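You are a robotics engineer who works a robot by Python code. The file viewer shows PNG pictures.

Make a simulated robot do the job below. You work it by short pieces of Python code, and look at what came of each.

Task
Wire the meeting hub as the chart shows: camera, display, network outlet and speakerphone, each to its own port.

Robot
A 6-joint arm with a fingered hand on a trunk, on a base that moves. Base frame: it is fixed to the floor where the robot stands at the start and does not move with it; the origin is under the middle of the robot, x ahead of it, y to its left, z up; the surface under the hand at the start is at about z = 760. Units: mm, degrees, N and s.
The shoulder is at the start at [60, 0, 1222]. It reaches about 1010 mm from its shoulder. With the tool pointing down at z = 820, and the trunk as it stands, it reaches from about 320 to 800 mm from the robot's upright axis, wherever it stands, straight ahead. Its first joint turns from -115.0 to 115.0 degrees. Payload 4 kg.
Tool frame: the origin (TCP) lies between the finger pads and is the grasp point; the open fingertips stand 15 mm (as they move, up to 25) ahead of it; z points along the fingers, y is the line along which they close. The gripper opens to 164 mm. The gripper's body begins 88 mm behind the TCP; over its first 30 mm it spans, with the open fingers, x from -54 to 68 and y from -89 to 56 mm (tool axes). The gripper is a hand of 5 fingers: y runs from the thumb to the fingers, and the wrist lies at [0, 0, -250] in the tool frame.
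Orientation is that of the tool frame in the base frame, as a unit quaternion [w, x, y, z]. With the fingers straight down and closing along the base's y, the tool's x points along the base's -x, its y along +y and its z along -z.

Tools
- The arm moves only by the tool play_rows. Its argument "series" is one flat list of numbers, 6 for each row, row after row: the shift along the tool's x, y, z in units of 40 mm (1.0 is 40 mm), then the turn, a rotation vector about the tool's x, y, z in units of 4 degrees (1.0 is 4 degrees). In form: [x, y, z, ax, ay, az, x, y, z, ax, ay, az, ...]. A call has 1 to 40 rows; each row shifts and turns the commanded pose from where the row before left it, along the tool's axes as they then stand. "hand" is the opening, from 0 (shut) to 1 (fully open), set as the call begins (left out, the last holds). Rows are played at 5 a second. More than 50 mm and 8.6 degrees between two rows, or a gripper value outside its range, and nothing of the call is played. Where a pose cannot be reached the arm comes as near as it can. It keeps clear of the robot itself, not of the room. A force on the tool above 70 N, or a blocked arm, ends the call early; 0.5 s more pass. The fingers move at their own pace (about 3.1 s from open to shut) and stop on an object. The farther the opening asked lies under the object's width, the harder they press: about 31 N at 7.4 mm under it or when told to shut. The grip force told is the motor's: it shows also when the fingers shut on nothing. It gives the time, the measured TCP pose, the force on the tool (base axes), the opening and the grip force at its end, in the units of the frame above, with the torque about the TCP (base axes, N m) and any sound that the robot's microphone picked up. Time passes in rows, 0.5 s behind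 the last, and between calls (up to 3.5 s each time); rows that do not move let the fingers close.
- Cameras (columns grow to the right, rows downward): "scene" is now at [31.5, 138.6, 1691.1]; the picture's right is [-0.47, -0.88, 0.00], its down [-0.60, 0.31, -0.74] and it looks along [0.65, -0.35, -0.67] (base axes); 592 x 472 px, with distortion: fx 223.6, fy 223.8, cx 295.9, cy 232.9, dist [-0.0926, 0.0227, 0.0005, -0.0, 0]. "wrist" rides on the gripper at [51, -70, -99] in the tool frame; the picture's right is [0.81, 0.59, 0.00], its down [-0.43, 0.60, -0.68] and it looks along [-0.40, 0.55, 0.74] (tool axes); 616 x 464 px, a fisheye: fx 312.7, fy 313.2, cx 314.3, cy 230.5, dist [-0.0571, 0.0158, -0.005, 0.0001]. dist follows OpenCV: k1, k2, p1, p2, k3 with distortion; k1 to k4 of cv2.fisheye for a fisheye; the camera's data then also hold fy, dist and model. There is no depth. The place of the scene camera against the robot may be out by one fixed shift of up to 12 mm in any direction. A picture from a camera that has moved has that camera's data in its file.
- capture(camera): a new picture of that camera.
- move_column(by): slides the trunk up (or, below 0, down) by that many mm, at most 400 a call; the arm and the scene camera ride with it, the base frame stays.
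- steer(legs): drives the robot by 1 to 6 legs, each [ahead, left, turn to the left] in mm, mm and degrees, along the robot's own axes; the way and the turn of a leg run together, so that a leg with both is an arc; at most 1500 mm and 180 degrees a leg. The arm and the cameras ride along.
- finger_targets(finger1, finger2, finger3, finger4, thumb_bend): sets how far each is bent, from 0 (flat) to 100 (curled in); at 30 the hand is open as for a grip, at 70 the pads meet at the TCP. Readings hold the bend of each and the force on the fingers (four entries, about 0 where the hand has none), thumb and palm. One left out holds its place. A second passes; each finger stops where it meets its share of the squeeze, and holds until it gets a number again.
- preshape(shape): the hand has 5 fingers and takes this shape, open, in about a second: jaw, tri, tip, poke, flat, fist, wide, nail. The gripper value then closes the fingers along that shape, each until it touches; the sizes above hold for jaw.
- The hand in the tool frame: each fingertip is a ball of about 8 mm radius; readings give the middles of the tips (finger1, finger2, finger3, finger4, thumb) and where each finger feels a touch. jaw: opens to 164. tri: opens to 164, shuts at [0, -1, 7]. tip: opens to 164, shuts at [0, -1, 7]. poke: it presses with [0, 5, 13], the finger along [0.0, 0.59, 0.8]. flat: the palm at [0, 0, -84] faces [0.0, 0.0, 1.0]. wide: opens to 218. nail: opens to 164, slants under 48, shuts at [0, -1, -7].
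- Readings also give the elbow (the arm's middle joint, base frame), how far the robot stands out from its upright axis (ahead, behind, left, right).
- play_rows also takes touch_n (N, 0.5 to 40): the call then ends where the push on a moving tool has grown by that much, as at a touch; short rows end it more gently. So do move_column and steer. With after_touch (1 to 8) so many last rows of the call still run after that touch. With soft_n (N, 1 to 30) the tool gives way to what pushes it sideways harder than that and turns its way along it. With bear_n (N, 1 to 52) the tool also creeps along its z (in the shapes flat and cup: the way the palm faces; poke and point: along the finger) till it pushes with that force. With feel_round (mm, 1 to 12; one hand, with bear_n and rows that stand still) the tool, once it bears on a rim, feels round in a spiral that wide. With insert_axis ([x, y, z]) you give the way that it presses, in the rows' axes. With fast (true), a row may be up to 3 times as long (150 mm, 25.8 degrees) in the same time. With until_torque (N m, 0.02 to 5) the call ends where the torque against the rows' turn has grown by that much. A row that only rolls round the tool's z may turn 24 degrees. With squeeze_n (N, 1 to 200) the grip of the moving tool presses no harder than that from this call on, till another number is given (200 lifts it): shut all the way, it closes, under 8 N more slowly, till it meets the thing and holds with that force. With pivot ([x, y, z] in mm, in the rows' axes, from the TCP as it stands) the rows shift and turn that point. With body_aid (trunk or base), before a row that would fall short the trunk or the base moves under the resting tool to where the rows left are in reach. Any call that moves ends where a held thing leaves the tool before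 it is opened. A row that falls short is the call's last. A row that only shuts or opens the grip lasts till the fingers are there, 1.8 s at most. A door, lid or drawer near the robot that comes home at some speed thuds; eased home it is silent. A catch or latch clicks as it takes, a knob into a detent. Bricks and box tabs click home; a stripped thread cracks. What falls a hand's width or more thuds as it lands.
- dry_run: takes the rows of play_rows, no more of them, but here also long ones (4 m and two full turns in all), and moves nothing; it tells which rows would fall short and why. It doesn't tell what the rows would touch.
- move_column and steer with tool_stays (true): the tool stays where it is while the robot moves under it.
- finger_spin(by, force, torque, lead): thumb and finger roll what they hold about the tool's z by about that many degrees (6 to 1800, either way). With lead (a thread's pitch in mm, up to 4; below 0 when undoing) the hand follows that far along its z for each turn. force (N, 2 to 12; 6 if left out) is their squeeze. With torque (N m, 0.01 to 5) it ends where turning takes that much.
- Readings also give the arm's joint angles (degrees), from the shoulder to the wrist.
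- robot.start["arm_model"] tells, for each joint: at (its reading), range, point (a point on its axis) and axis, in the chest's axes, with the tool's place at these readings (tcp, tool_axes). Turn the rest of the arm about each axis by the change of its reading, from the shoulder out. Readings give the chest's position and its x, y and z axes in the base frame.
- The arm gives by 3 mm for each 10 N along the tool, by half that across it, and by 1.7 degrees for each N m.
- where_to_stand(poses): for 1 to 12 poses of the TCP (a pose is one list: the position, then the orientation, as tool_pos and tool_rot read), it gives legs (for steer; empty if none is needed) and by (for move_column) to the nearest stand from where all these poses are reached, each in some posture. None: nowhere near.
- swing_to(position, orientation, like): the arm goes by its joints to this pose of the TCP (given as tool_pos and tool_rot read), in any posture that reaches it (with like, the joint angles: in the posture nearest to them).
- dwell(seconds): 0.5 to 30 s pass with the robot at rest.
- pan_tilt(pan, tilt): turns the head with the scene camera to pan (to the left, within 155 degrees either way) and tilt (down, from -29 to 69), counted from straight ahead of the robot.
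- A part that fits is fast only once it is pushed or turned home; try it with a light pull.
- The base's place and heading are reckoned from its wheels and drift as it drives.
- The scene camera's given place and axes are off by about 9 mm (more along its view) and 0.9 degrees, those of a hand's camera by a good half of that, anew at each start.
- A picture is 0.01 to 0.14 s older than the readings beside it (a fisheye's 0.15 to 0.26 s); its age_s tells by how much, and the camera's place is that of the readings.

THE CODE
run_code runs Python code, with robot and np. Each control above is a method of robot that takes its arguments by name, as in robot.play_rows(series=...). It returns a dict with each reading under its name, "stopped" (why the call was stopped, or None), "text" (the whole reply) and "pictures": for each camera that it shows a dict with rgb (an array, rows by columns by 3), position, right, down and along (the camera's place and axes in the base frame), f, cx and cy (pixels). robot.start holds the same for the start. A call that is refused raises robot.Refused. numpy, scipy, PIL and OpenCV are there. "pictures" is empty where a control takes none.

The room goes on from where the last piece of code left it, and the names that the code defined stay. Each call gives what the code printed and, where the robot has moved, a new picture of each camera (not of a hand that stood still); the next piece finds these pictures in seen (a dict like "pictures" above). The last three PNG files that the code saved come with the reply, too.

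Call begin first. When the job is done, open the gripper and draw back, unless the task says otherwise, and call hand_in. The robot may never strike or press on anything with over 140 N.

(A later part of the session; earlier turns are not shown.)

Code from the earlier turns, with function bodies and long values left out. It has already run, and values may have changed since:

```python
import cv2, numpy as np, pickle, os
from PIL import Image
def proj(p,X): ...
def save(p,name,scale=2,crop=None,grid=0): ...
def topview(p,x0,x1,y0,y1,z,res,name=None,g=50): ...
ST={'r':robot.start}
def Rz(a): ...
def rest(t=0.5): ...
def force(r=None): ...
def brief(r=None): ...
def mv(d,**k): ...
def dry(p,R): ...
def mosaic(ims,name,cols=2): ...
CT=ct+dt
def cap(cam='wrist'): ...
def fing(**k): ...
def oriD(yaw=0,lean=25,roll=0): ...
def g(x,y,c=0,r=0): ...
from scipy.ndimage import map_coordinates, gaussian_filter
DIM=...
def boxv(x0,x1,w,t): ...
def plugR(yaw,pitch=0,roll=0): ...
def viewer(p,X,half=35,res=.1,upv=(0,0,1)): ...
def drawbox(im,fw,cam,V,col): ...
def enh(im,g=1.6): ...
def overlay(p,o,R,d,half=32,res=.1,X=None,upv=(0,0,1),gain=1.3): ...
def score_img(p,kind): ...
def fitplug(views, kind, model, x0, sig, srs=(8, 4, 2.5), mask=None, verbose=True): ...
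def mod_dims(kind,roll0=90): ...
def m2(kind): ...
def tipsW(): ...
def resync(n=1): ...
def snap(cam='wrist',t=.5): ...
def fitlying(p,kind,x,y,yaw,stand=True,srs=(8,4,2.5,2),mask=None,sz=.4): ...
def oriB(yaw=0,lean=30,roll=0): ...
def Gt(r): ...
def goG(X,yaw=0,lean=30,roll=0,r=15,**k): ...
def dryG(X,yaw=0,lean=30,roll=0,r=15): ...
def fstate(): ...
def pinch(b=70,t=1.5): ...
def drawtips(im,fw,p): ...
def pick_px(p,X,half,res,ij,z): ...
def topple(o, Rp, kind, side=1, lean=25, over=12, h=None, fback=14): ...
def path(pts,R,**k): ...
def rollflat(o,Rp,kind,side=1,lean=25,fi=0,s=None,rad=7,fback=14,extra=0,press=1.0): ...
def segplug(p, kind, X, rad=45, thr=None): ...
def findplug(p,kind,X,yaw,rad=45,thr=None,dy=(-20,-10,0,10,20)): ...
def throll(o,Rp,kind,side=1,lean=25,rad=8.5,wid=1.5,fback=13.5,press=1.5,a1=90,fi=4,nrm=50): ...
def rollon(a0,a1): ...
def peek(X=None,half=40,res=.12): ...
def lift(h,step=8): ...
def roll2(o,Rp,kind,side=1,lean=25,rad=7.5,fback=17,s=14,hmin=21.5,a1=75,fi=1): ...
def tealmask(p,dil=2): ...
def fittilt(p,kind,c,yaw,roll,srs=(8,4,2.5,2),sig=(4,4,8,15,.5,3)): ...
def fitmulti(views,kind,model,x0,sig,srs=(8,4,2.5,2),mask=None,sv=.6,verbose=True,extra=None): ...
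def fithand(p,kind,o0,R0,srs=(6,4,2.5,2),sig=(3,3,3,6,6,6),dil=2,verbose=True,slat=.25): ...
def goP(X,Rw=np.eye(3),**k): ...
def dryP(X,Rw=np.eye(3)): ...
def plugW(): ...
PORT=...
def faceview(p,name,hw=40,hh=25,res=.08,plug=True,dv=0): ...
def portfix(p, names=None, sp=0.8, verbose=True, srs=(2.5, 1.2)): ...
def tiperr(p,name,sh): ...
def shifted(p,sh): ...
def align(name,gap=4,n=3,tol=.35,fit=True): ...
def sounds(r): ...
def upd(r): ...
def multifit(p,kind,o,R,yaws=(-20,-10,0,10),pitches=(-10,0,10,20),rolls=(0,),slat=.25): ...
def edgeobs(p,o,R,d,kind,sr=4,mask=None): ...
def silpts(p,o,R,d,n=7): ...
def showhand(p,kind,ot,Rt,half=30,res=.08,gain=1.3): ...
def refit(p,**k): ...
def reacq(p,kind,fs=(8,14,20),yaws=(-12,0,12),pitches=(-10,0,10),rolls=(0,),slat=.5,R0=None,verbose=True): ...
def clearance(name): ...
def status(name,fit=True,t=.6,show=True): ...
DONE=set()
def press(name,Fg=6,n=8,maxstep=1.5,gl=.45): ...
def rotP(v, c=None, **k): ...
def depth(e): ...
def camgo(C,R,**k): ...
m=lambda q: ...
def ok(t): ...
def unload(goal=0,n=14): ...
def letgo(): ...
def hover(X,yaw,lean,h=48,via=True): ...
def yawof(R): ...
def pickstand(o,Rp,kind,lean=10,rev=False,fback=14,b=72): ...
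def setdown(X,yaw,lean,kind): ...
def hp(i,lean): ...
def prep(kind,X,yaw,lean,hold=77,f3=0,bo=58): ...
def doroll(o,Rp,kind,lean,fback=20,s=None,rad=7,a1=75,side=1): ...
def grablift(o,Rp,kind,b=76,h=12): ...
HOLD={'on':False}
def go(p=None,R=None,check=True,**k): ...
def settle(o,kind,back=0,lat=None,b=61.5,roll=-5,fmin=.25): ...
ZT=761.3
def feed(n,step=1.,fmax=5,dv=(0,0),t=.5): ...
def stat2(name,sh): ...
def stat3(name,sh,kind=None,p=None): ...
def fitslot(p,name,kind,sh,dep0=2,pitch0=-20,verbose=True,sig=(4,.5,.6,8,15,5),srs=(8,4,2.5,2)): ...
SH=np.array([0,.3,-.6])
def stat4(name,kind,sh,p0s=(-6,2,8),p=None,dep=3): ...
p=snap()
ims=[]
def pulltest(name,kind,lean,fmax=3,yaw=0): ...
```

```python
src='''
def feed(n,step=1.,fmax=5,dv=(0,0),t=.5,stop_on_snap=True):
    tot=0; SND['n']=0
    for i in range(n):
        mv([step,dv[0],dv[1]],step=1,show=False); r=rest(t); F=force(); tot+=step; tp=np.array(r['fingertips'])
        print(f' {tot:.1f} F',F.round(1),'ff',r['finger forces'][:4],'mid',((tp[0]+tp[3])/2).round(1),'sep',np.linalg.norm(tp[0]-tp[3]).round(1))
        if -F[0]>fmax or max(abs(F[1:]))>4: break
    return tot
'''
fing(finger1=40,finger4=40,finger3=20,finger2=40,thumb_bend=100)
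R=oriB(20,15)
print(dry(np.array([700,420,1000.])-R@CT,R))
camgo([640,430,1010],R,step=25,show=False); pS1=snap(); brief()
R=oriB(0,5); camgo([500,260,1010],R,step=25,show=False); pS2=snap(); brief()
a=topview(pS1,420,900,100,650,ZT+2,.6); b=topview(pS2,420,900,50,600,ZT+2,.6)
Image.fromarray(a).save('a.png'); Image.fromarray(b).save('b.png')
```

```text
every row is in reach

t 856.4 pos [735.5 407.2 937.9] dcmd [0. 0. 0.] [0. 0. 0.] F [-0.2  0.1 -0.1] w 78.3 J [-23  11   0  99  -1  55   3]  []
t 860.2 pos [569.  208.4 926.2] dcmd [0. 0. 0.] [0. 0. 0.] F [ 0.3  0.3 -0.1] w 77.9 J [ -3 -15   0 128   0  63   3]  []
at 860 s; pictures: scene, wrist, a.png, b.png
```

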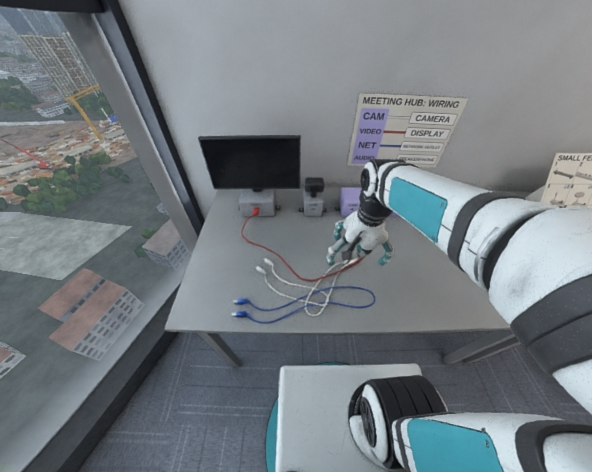

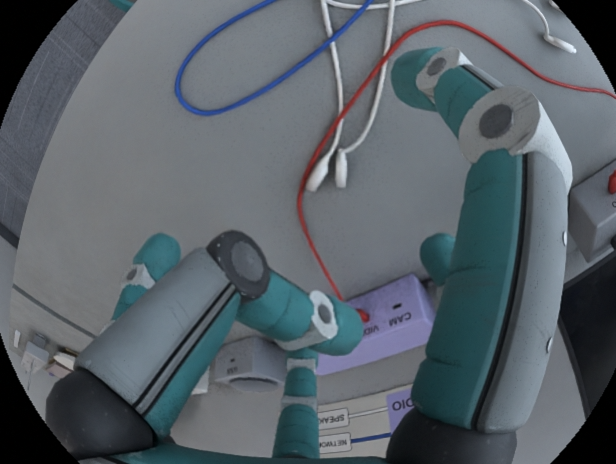

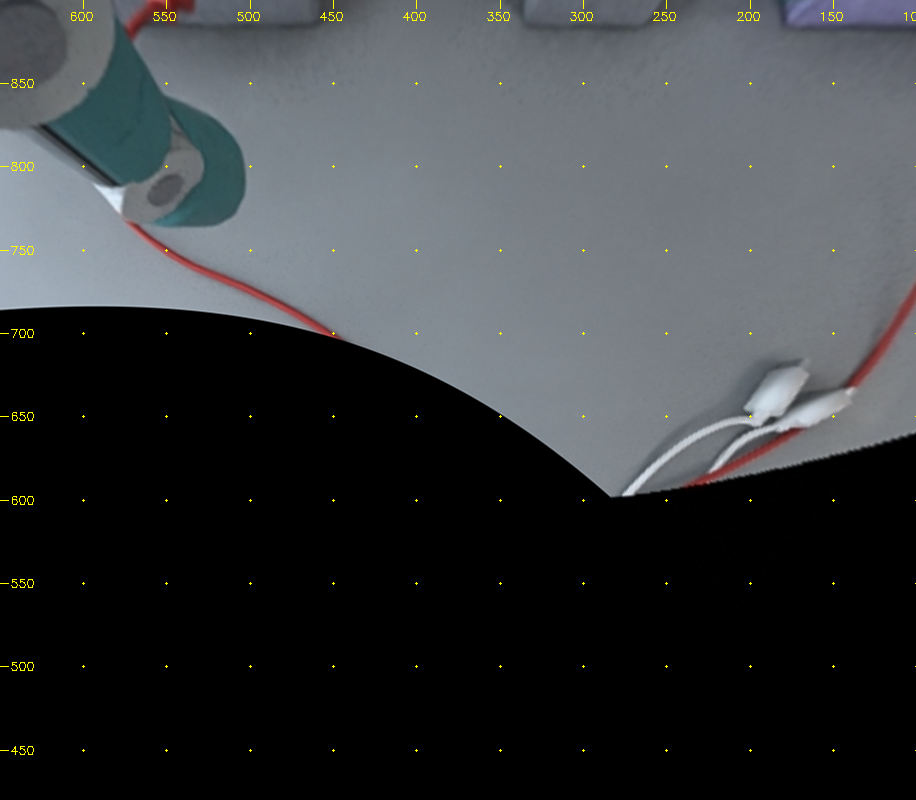

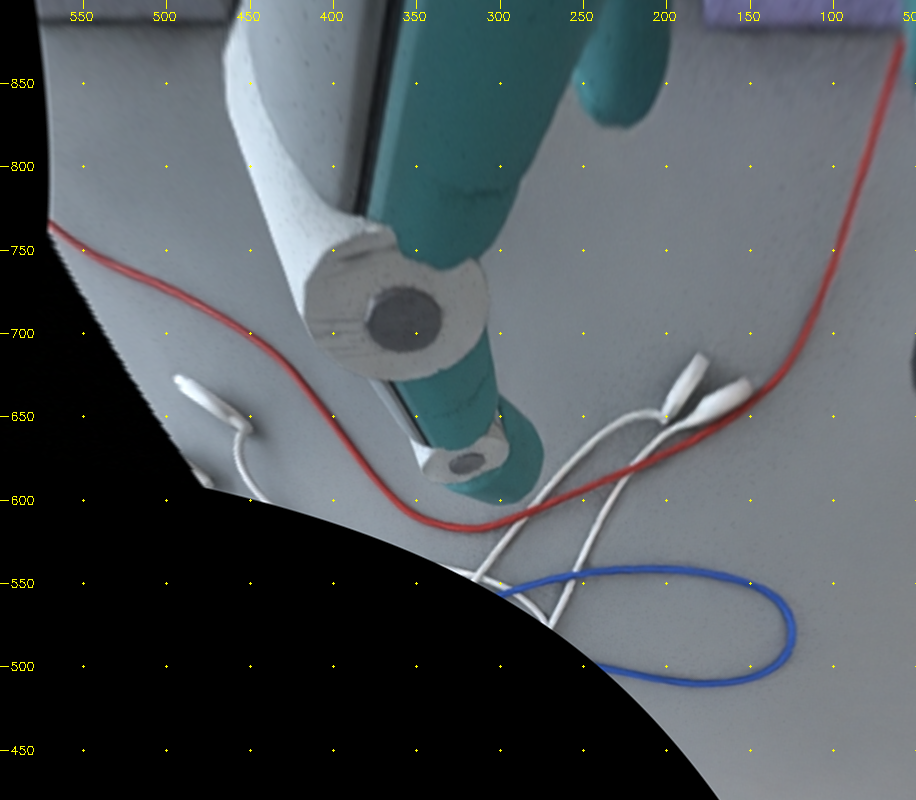

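```python
ps=cap('scene'); save(ps,'b.png',4,crop=(210,230,400,340))
fing(finger1=50,finger4=50,finger2=88,finger3=0,thumb_bend=100); 
print(dryG([640,485,ZT+110],50,10))
goG([640,485,ZT+110],50,10,step=25,show=False); p=snap(); brief()
topview(p,560,760,400,600,ZT+6,.22,'a.png',g=20)
```

```text
every row is in reach

t 865.8 pos [642.3 486.1 876. ] dcmd [0. 0. 0.] [0. 0. 0.] F [ 0.  -0.3  0.1] w 65.6 J [-34  11   0 108   3  52 -18]  []
at 866 s; pictures: scene, wrist, b.png, a.png
```

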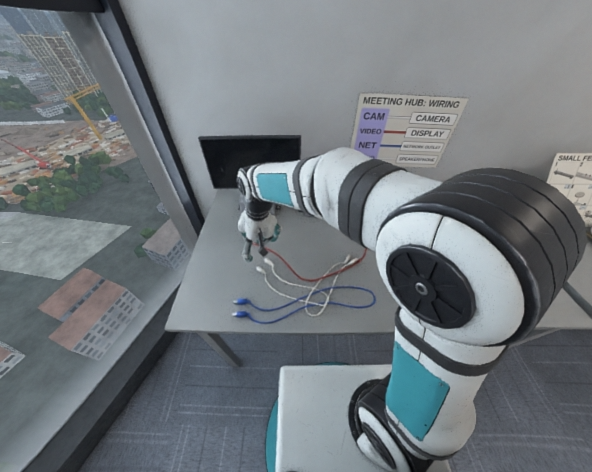

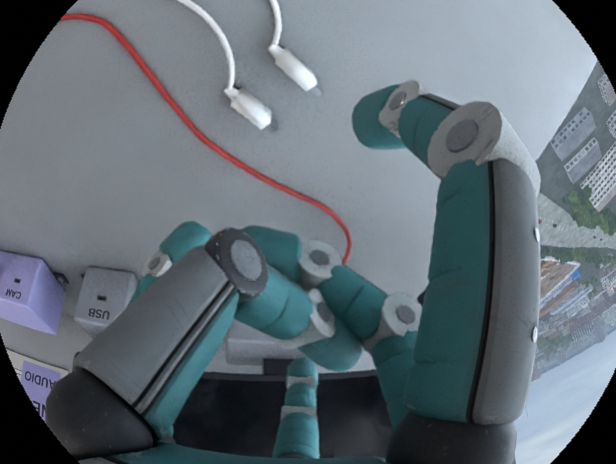

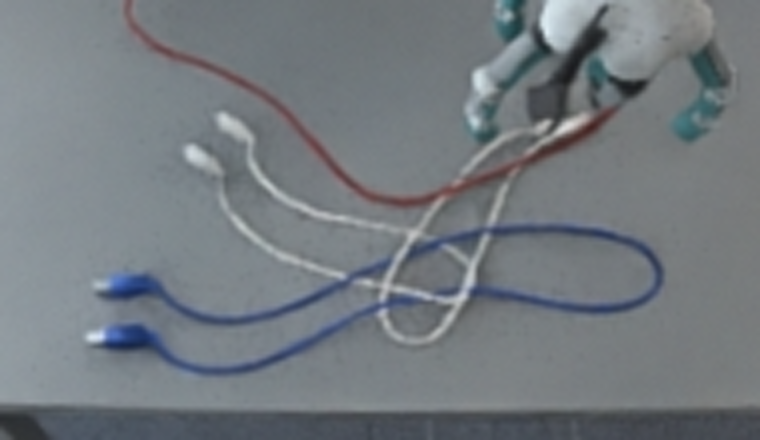

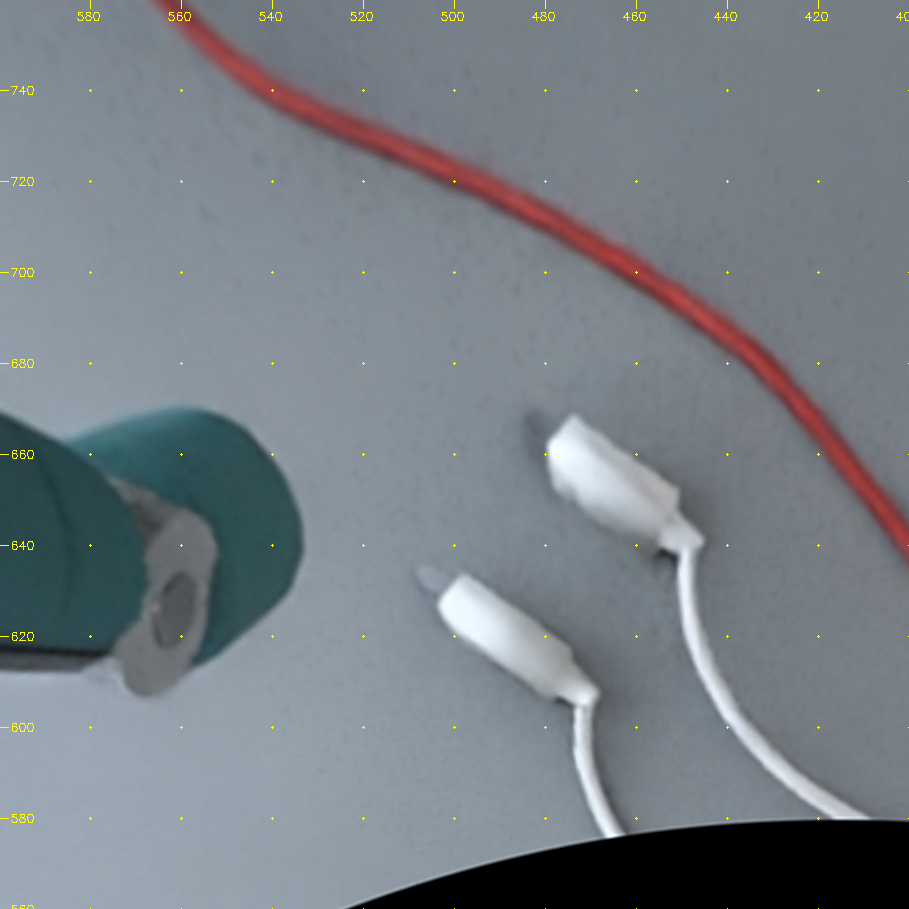

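```python
for y in (-69,111): print(y,dryG([607,252,ZT+12],y,5))
goG([620,330,ZT+130],0,5,step=25,show=False)
goG([607,252,ZT+90],-69,5,step=25,show=False); p=snap(); brief()
topview(p,520,720,120,360,ZT+6,.25,'a.png',g=20)
```

```text
-69 every row is in reach

111 every row is in reach

t 870.9 pos [607.6 248.8 859. ] dcmd [0. 0. 0.] [0. 0. 0.] F [-0.3  0.  -0. ] w 65.9 J [-12  -1   0 124  -6  57  83]  []
at 871 s; pictures: scene, wrist, a.png
```

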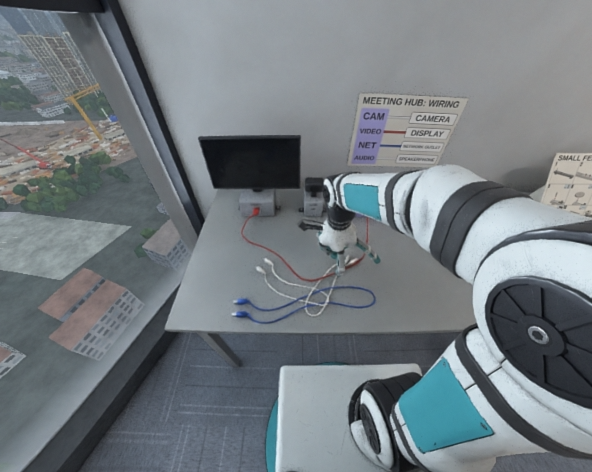

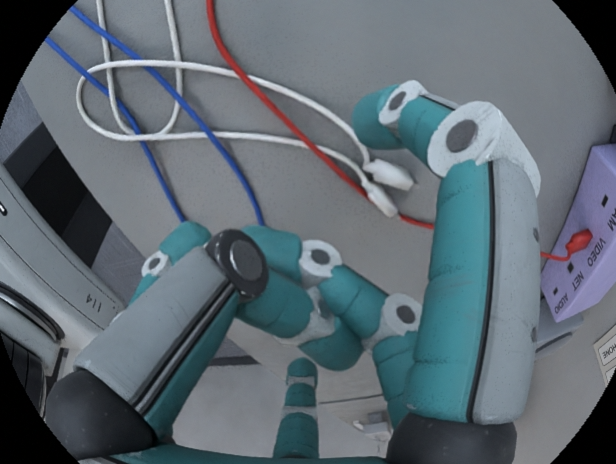

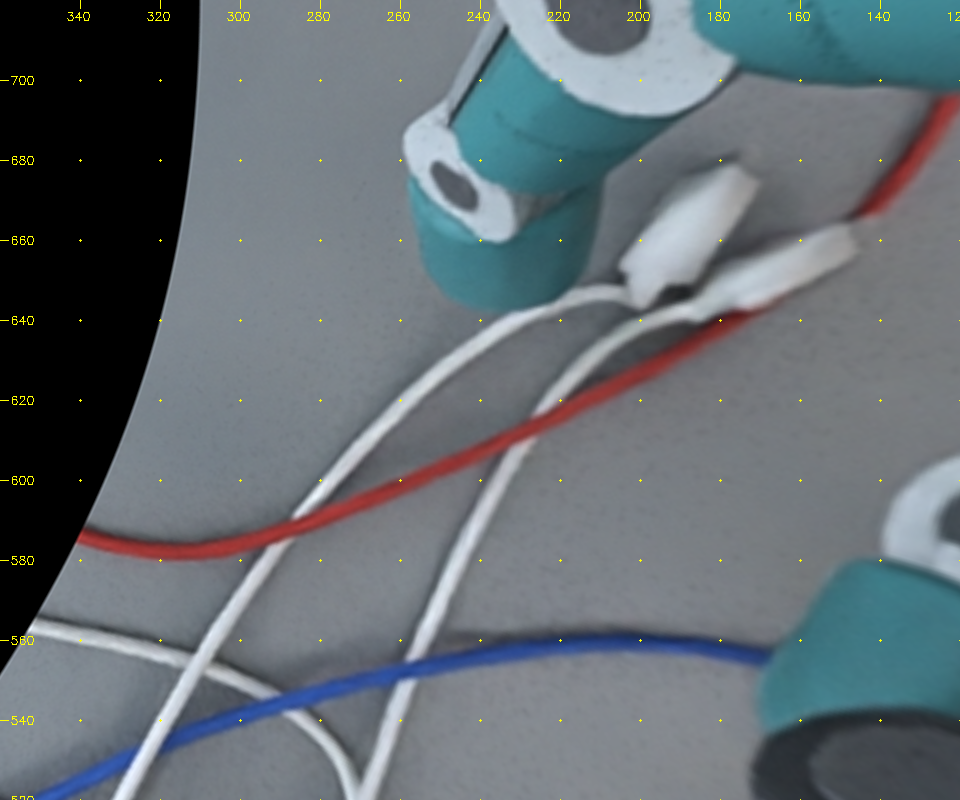

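```python
p_hi=p
fing(finger1=66,finger4=66)
goG([602,255,ZT+32],-70,5,r=14,step=10,show=False); p=snap(); brief(); print(tipsW().round(1))
def cordline(p,kind,X,yaw,z,half=12,L=10):
    S=score_img(p,kind); Y=Rz(yaw); out=[]
    for s in np.linspace(-L,L,5):
        t=np.arange(-half,half,.1); P=np.array([X[0],X[1],z])+s*Y[:,0]+np.outer(t,Y[:,1]); uv=proj(p,P); pr=map_coordinates(S,[uv[:,1],uv[:,0]],order=1)
        w=pr>(pr.max()+np.percentile(pr,10))/2; out.append((round(t[w].mean(),1),round(w.sum()*.1,1)))
    return out
for z in (3,7): print(z,cordline(p,'red',[602,255],-70,ZT+z),cordline(p_hi,'red',[602,255],-70,ZT+z))
topview(p,560,650,205,305,ZT+5,.12,'a.png',g=10)
```

```text
t 874.1 pos [603.3 251.6 801.9] dcmd [0. 0. 0.] [0. 0. 0.] F [-0.2 -0.3  0. ] w 45.7 J [-12   4   0 128  -6  48  86]  []
[[616.  260.9 794.6]
 [591.1 262.7 822.7]
 [570.6 139.4 820.9]
 [587.1 250.4 794.7]
 [612.2 228.6 845.5]]
3 [(np.float64(-4.1), np.float64(4.7)), (np.float64(-3.7), np.float64(4.0)), (np.float64(-3.8), np.float64(4.5)), (np.float64(-3.1), np.float64(5.2)), (np.float64(-7.9), np.float64(8.4))] [(np.float64(-3.0), np.float64(4.2)), (np.float64(-2.7), np.float64(3.9)), (np.float64(-2.3), np.float64(4.0)), (np.float64(-1.9), np.float64(3.8)), (np.float64(-1.8), np.float64(4.1))]
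7 [(np.float64(-2.2), np.float64(4.4)), (np.float64(-1.8), np.float64(4.2)), (np.float64(-1.7), np.float64(4.5)), (np.float64(-1.9), np.float64(4.6)), (np.float64(-7.5), np.float64(8.4))] [(np.float64(-1.6), np.float64(4.0)), (np.float64(-1.4), np.float64(4.0)), (np.float64(-0.9), np.float64(4.1)), (np.float64(-0.5), np.float64(3.9)), (np.float64(-0.5), np.float64(4.0))]
at 874 s; pictures: scene, wrist, a.png
```

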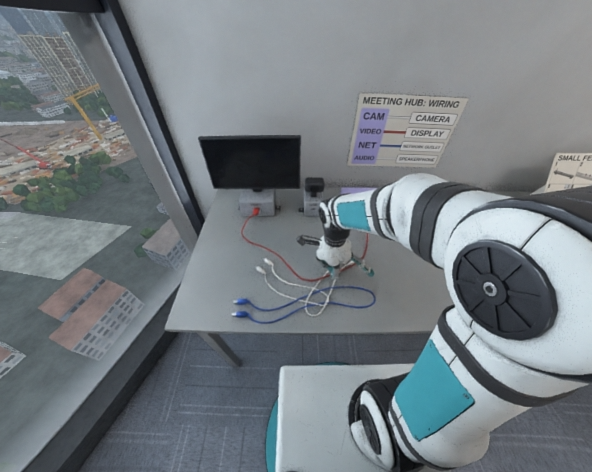

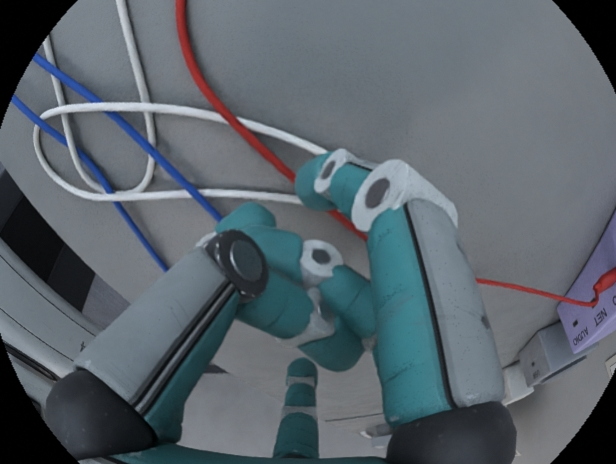

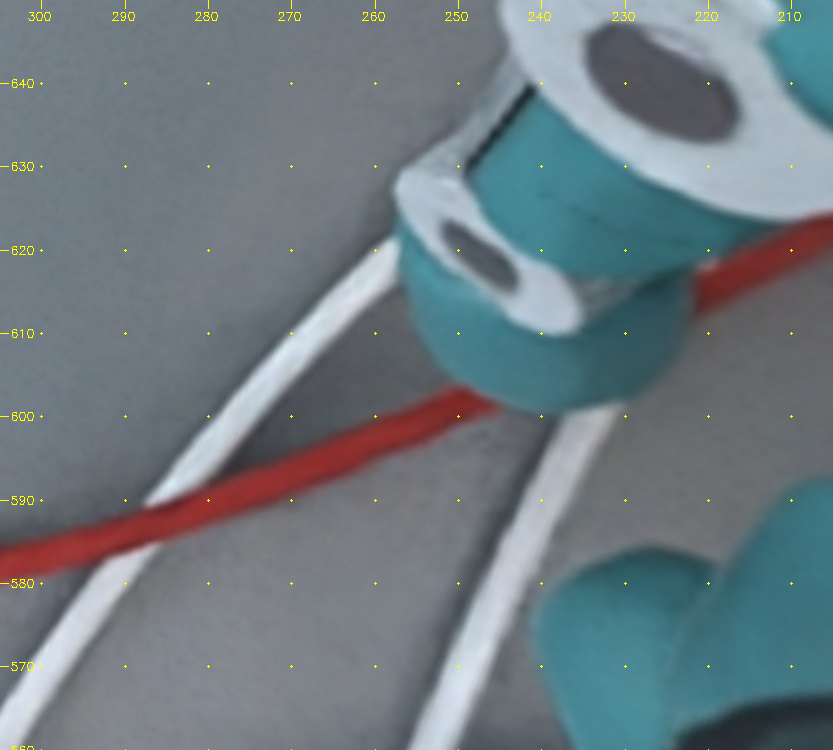

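```python
goG([600.5,253.5,ZT+13],-70,5,r=14,step=4,show=False); rest(.5)
for i in range(10):
    ff=ST['r']['finger forces']
    if max(ff[0],ff[3])>.25: break
    mv([0,0,-.7],step=1,show=False); rest(.5)
print((tipsW()[:,2]-ZT).round(1),ff,force().round(1))
pinch(72,1.0); print((tipsW()[:,2]-ZT).round(1),force().round(1))
mv([0,0,25],step=3,show=False); p=snap(); fstate()
```

```text
[ 9.8 36.3 35.5  8.9 60.8] [0.0, 0.1, 0.0, 0.1, 0.0, 0.0] [2.3 2.2 8.4]
tips [ 7.7 -1.3  6.5] [-8.6 -3.5  6. ] sep 16.5 bend [70.0, 86.0, 3.0, 70.0, 100.0] ff [0.0, 0.1, 0.1, 0.0, 0.0, 0.0] touch None
[ 9.3 36.  35.3  9.6 60.4] [2.3 2.9 6.8]
tips [ 7.7 -1.3  6.5] [-8.1 -2.2  6.8] sep 15.8 bend [70.0, 87.0, 3.0, 70.0, 99.0] ff [0.0, 0.0, 0.0, 0.1, 0.0, 0.0] touch None
at 891 s; pictures: scene, wrist
```

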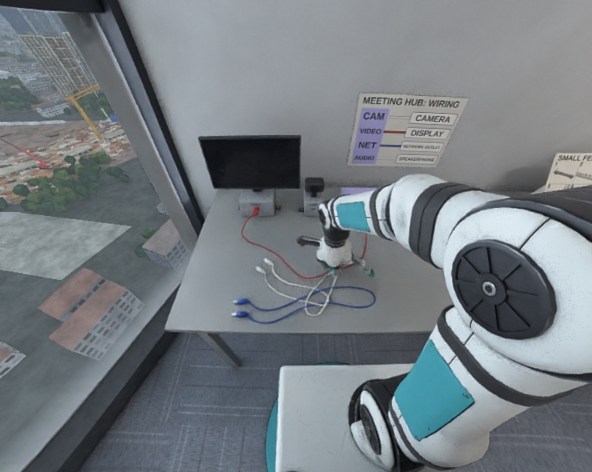

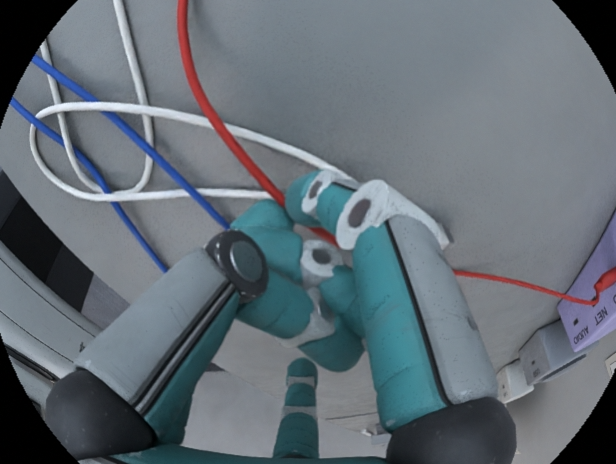

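```python
print(force().round(1))
mv([10,5,50],step=6,show=False); p=snap(); fstate(); brief()
ps=cap('scene'); save(ps,'b.png',4,crop=(210,190,400,340))
```

```text
[-0.4 -0.  -0. ]
tips [ 7.7 -1.3  6.5] [-8.1 -2.2  6.8] sep 15.8 bend [70.0, 87.0, 3.0, 70.0, 99.0] ff [0.0, 0.0, 0.1, 0.1, 0.0, 0.0] touch None
t 893.6 pos [612.6 255.2 848.7] dcmd [0. 0. 0.] [0. 0. 0.] F [-0.3  0.  -0.2] w 41.3 J [-13   1   0 124  -6  55  86]  []
at 894 s; pictures: scene, wrist, b.png
```

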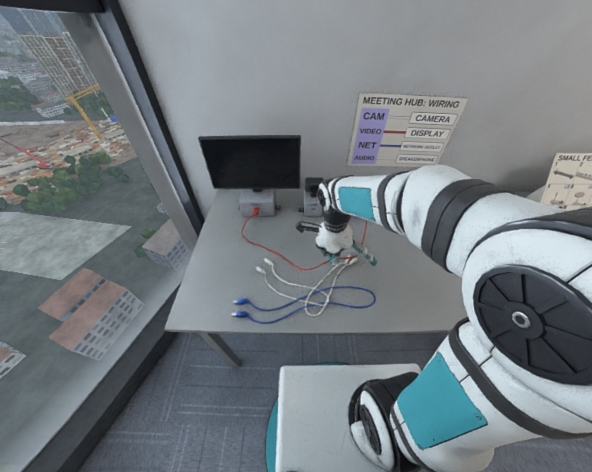

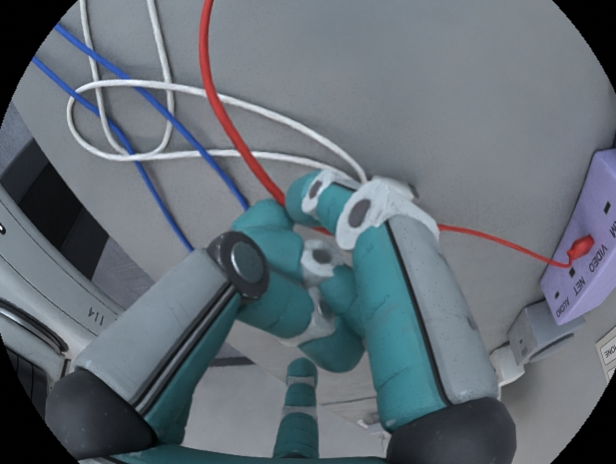

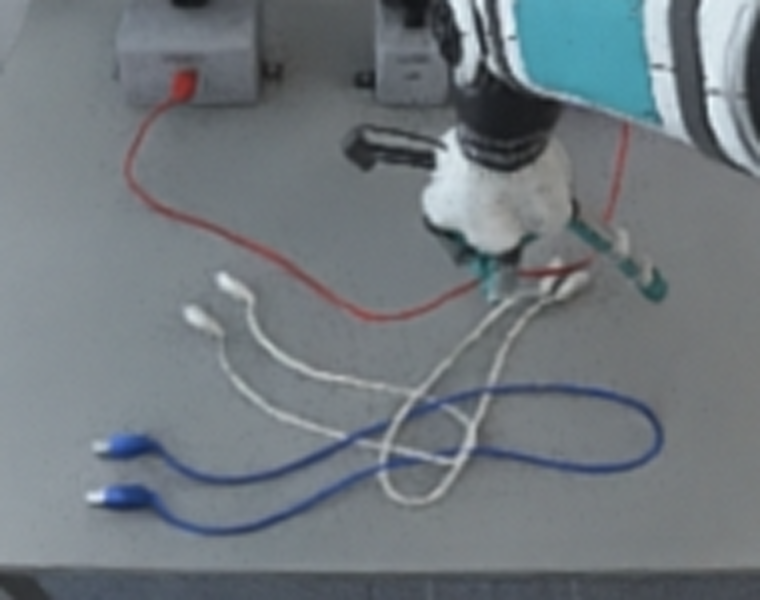

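```python
goG([700,300,ZT+95],-72,5,r=8,step=8,show=False)
goG([775,345,ZT+70],-75,5,r=8,step=8,show=False); p=snap(); brief()
ps=cap('scene'); save(ps,'b.png',4,crop=(210,190,400,340))
```

```text
t 900.7 pos [776.8 343.2 838.6] dcmd [0. 0. 0.] [0. 0. 0.] F [-0.3  0.5 -0.3] w 40.9 J [-17  28   0  88  -5  64  95]  []
at 901 s; pictures: scene, wrist, b.png
```

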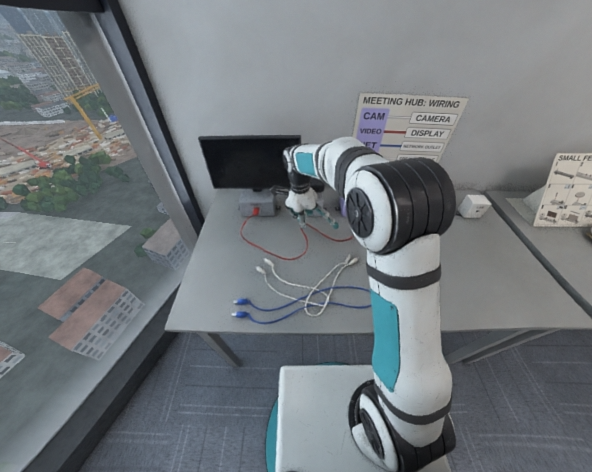

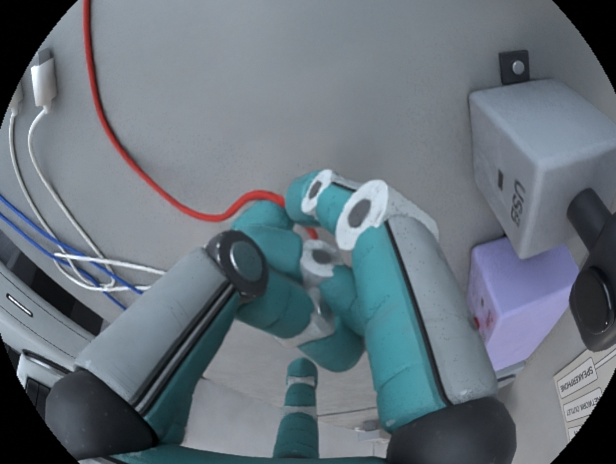

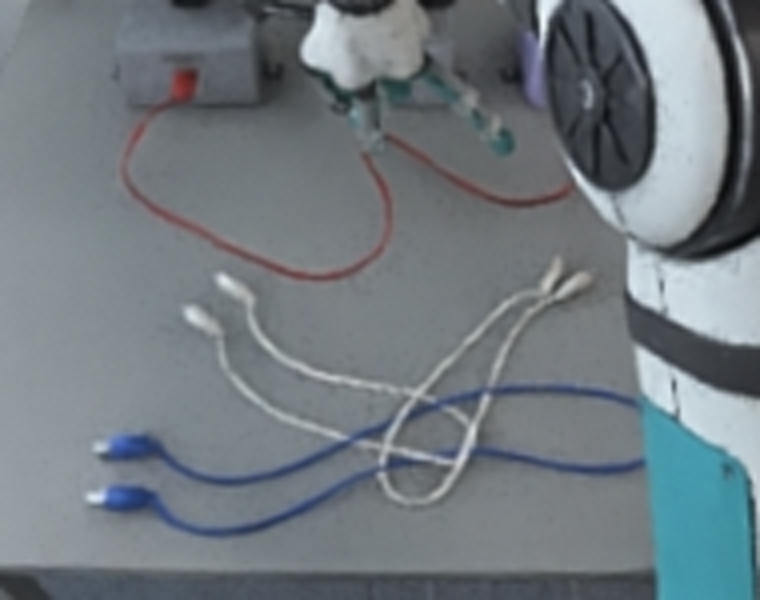

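```python
goG([795,335,ZT+17],-80,5,r=8,step=6,show=False,touch_n=4); brief()
fing(finger1=58,finger4=58); rest(.7); p=cap(); save(p,'a.png',1)
mv([-10,0,80],step=8,show=False); p=snap()
ps=cap('scene'); save(ps,'b.png',4,crop=(210,190,400,340))
```

```text
t 903.4 pos [793.8 335.2 786.9] dcmd [-1.6  2.   1.4] [-0.1 -0.3  0.1] F [0.3 0.1 0.1] w 40.9 J [-16  34   0  86  -6  60  99]  []
at 908 s; pictures: scene, wrist, a.png, b.png
```

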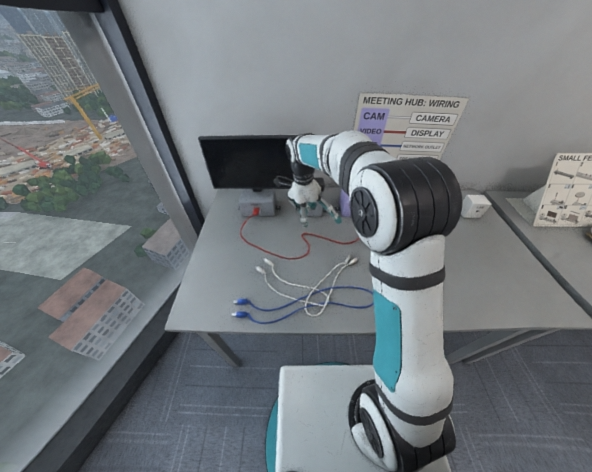

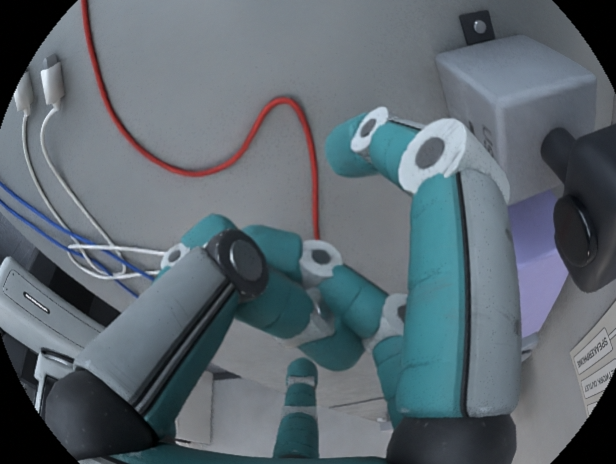

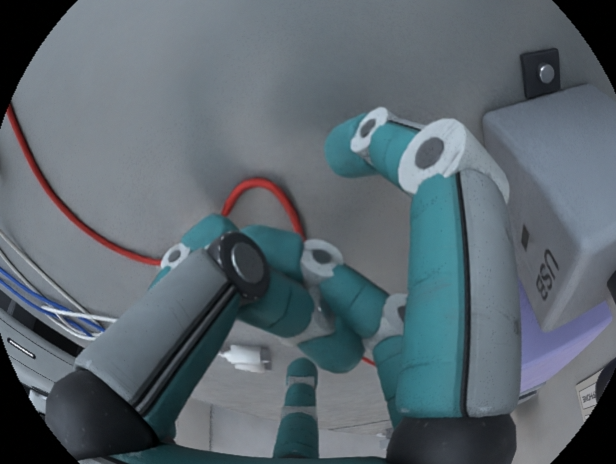

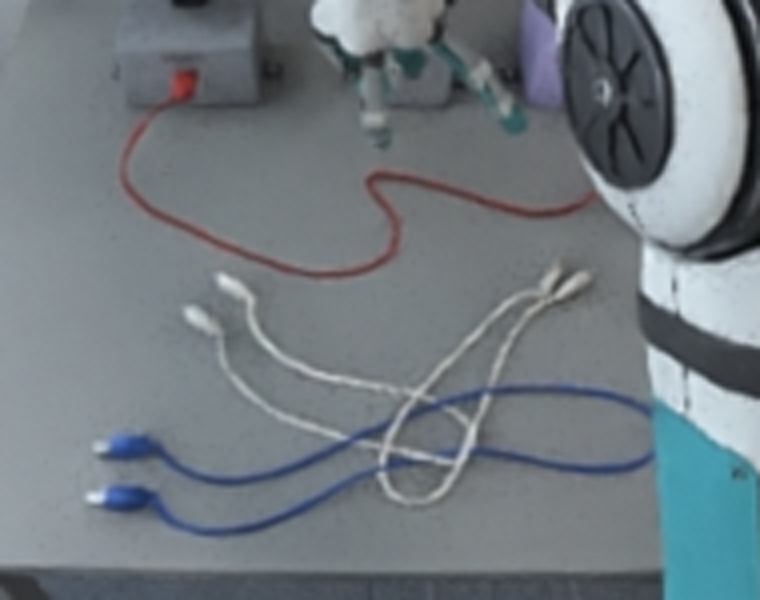

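```python
fing(finger1=62,finger4=62)
goG([720,240,ZT+110],-45,10,step=20,show=False)
goG([668,175,ZT+65],-45,10,step=15,show=False); p=snap(); brief()
topview(p,610,720,110,230,ZT+8,.12,'a.png',g=10)
oa,Ra,d=findplug(p,'white',[666,186],-35,rad=22)
ob,Rb,d=findplug(p,'white',[653,160],-68,rad=22)
mosaic([overlay(p,oa,Ra,d,30,.1),overlay(p,ob,Rb,d,30,.1)],'b.png')
```

```text
t 913.6 pos [669.8 172.5 834.4] dcmd [0. 0. 0.] [0. 0. 0.] F [-0.5  0.4 -0.2] w 49.9 J [ -2   6   0 120 -10  48  53]  []
white front [675.3 182. ] yaw -30.7 table 761.2 n 42
white front [662.4 158.6] yaw -55.3 table 761.2 n 36
at 914 s; pictures: scene, wrist, a.png, b.png
```

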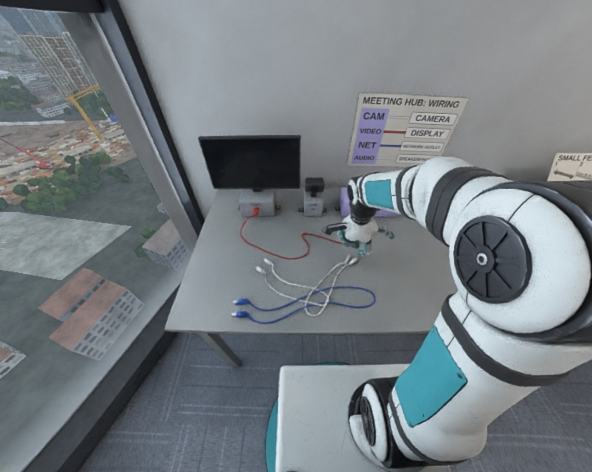

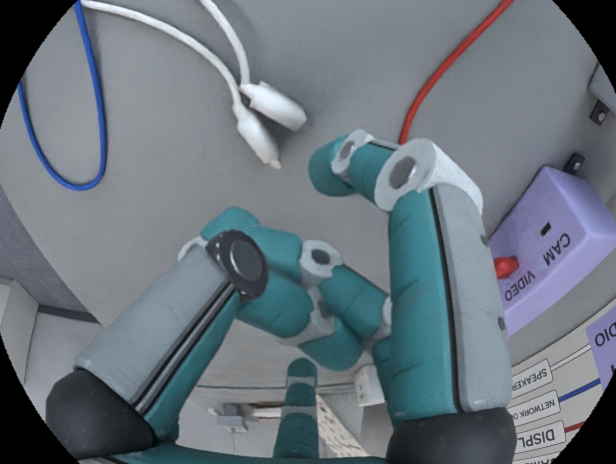

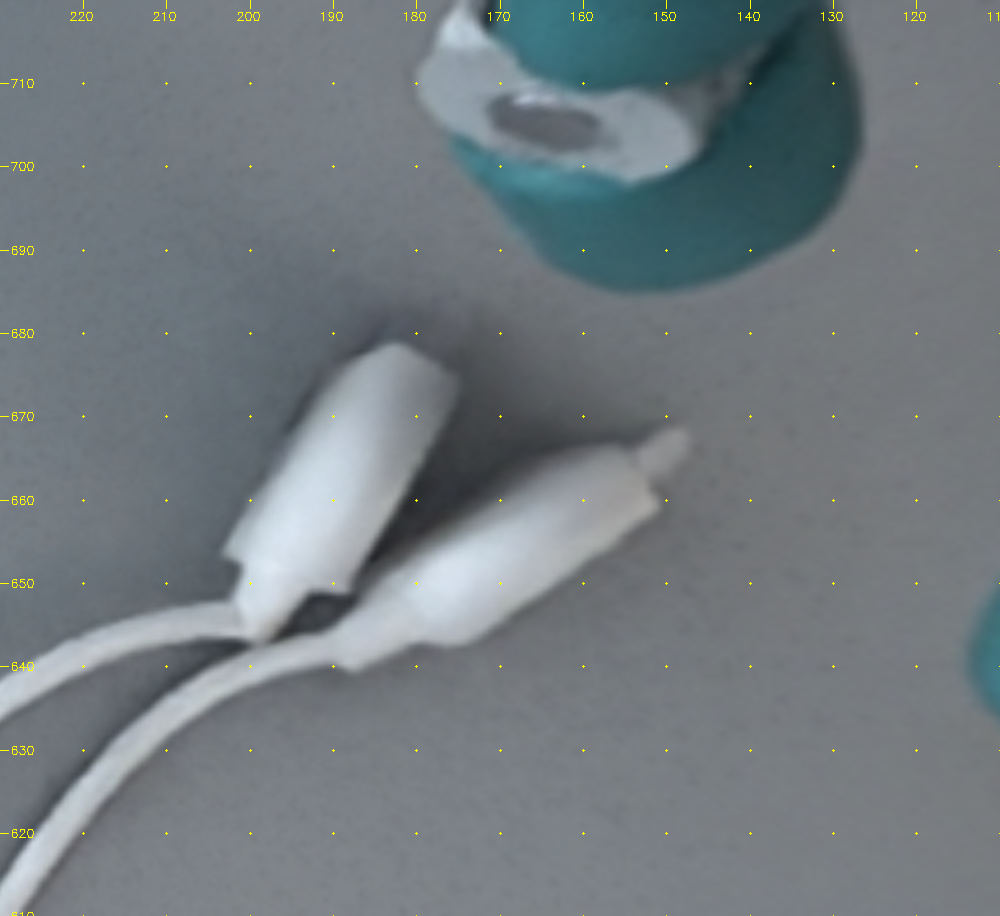

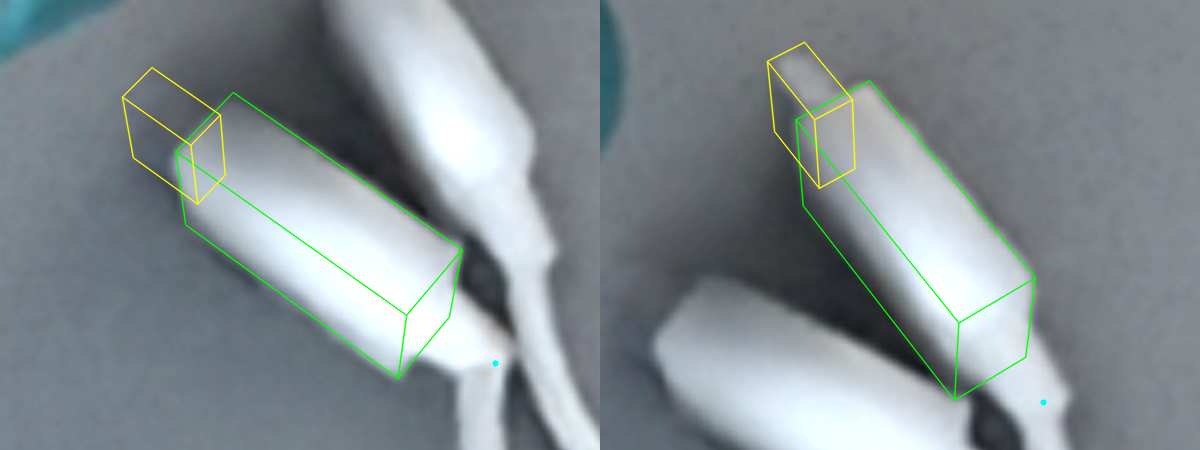

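```python
fing(finger1=60,finger4=60)
X=np.array([658.8,180.6,ZT+11])
goG(X+[0,0,22],-43,15,r=16,step=10,show=False); r=goG(X,-43,15,r=16,step=3,touch_n=2.5,show=False)
pinch(71,1.5); print(force().round(1))
mv([0,0,12],step=3,show=False); p=snap(); fstate()
im,fw,_=viewer(p,X+[0,0,8],40,.1); Image.fromarray(enh(im,1.2)).save('a.png')
```

```text
tips [14.  -2.9 10.3] [-14.2  -2.6  10.5] sep 28.2 bend [65.0, 86.0, 3.0, 65.0, 100.0] ff [7.1, 0.1, 0.0, 6.7, 0.1, 0.0] touch [[9.2, -3.0, 10.0], None, None, [-9.5, -4.1, 9.6], None]
[-0.4  0.7  2.3]
tips [14.  -2.9 10.3] [-14.2  -2.6  10.5] sep 28.2 bend [65.0, 87.0, 3.0, 65.0, 99.0] ff [6.6, 0.0, 0.1, 6.6, 0.0, 0.1] touch [[9.6, -3.3, 9.8], None, None, [-9.4, -2.5, 10.4], None]
at 922 s; pictures: scene, wrist, a.png
```

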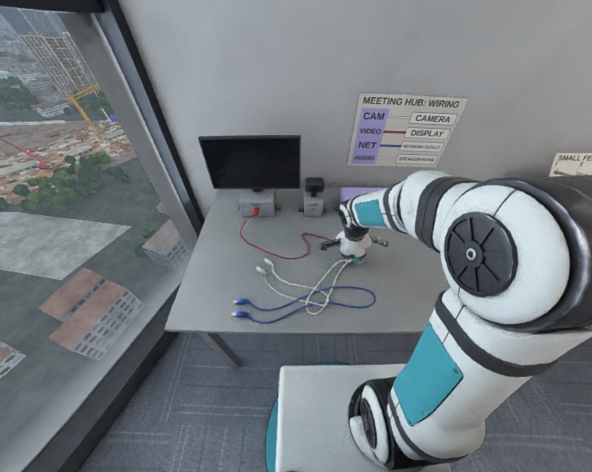

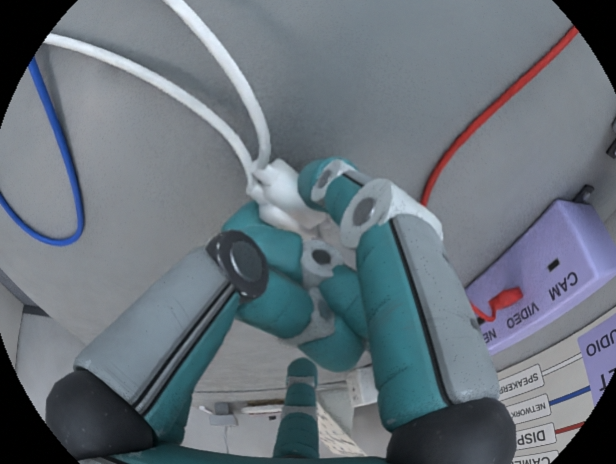

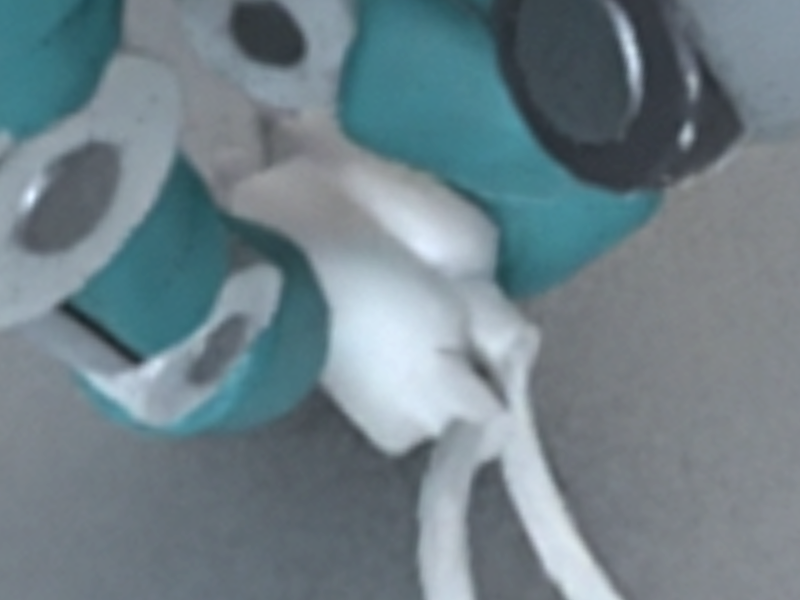

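```python
HOLD['on']=True
print(dryG([560,-200,ZT+30],-85,15))
goG([610,70,ZT+30],-70,15,r=16,step=8,show=False); 
goG([560,-20,ZT+30],-85,15,r=16,step=8,show=False); rest(); brief(); fstate()
ps=cap('scene'); save(ps,'b.png',4,crop=(220,220,450,345))
```

```text
every row is in reach

t 930.2 pos [559.9 -22.5 799.5] dcmd [-0.4  0.4  0.2] [-0.1  0.1  0.1] F [-0.1  0.1 -0.7] w 47.1 J [ 23   2   0 131 -20  41  76]  []
tips [14.  -2.9 10.3] [-14.2  -2.6  10.5] sep 28.2 bend [65.0, 87.0, 3.0, 65.0, 100.0] ff [6.4, 0.1, 0.0, 6.4, 0.0, 0.0] touch [[7.0, -3.3, 10.4], None, None, [-9.2, -3.1, 10.3], None]
at 930 s; pictures: scene, wrist, b.png
```

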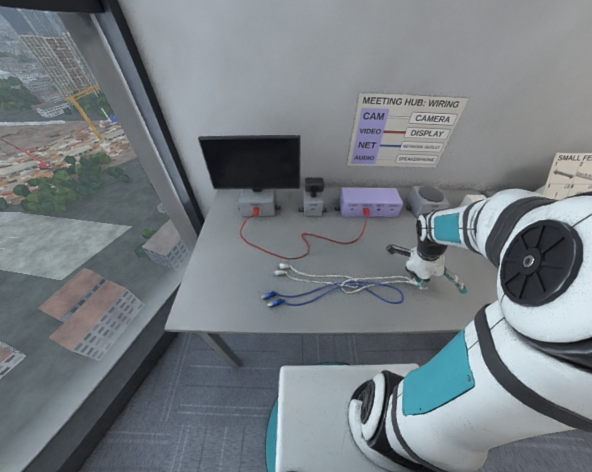

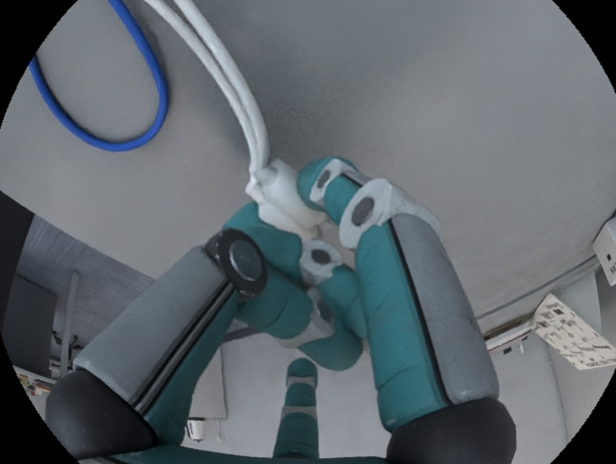

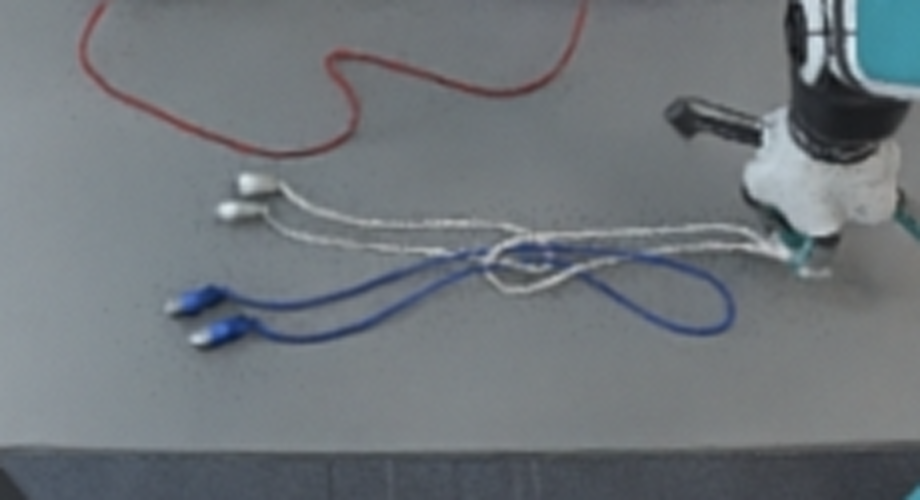

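```python
HOLD['on']=False
goG([590,-15,ZT+25],-70,15,r=16,step=6,show=False)
r=goG([590,-15,ZT+9],-70,15,r=16,step=1.5,touch_n=1.5,show=False); rest(); print(force().round(1),(tipsW()[:,2]-ZT).round(1))
fing(finger1=58,finger4=58); rest(.7); lift(50); p0=snap()
fing(finger1=30,finger4=30)
V=[]
for C in ([570,170,ZT+200],[560,330,ZT+200]):
    camgo(C,oriB(-80,0),step=25,show=False); V.append(snap())
topview(V[0],450,650,-50,260,ZT+4,.28,'a.png',g=20); topview(V[1],450,650,100,400,ZT+4,.28,'b.png',g=20); save(p0,'c.png',1)
```

```text
t 934.4 pos [589.6 -17.5 781.5] dcmd [0. 0. 0.] [0. 0. 0.] F [0.1 0.9 0.8] w 47.0 J [ 22   6   0 130 -20  35  63] STOP: stopped in row 11: the force on the tool changed by as much as was asked; the commanded pose now lies on the row's line, as far along as the tool got []
[-0.4  0.2  0.9] [ 9.5 37.1 56.4  9.6 67.1]
t 937.7 pos [589.6 -17.9 783.6] dcmd [0. 0. 0.] [0. 0. 0.] F [0.5 0.9 1. ] w 54.6 J [ 22   6   0 130 -20  35  63] STOP: stopped in row 2: the held thing left the tool; the commanded pose is now the measured one []
at 946 s; pictures: scene, wrist, a.png, b.png, c.png
```

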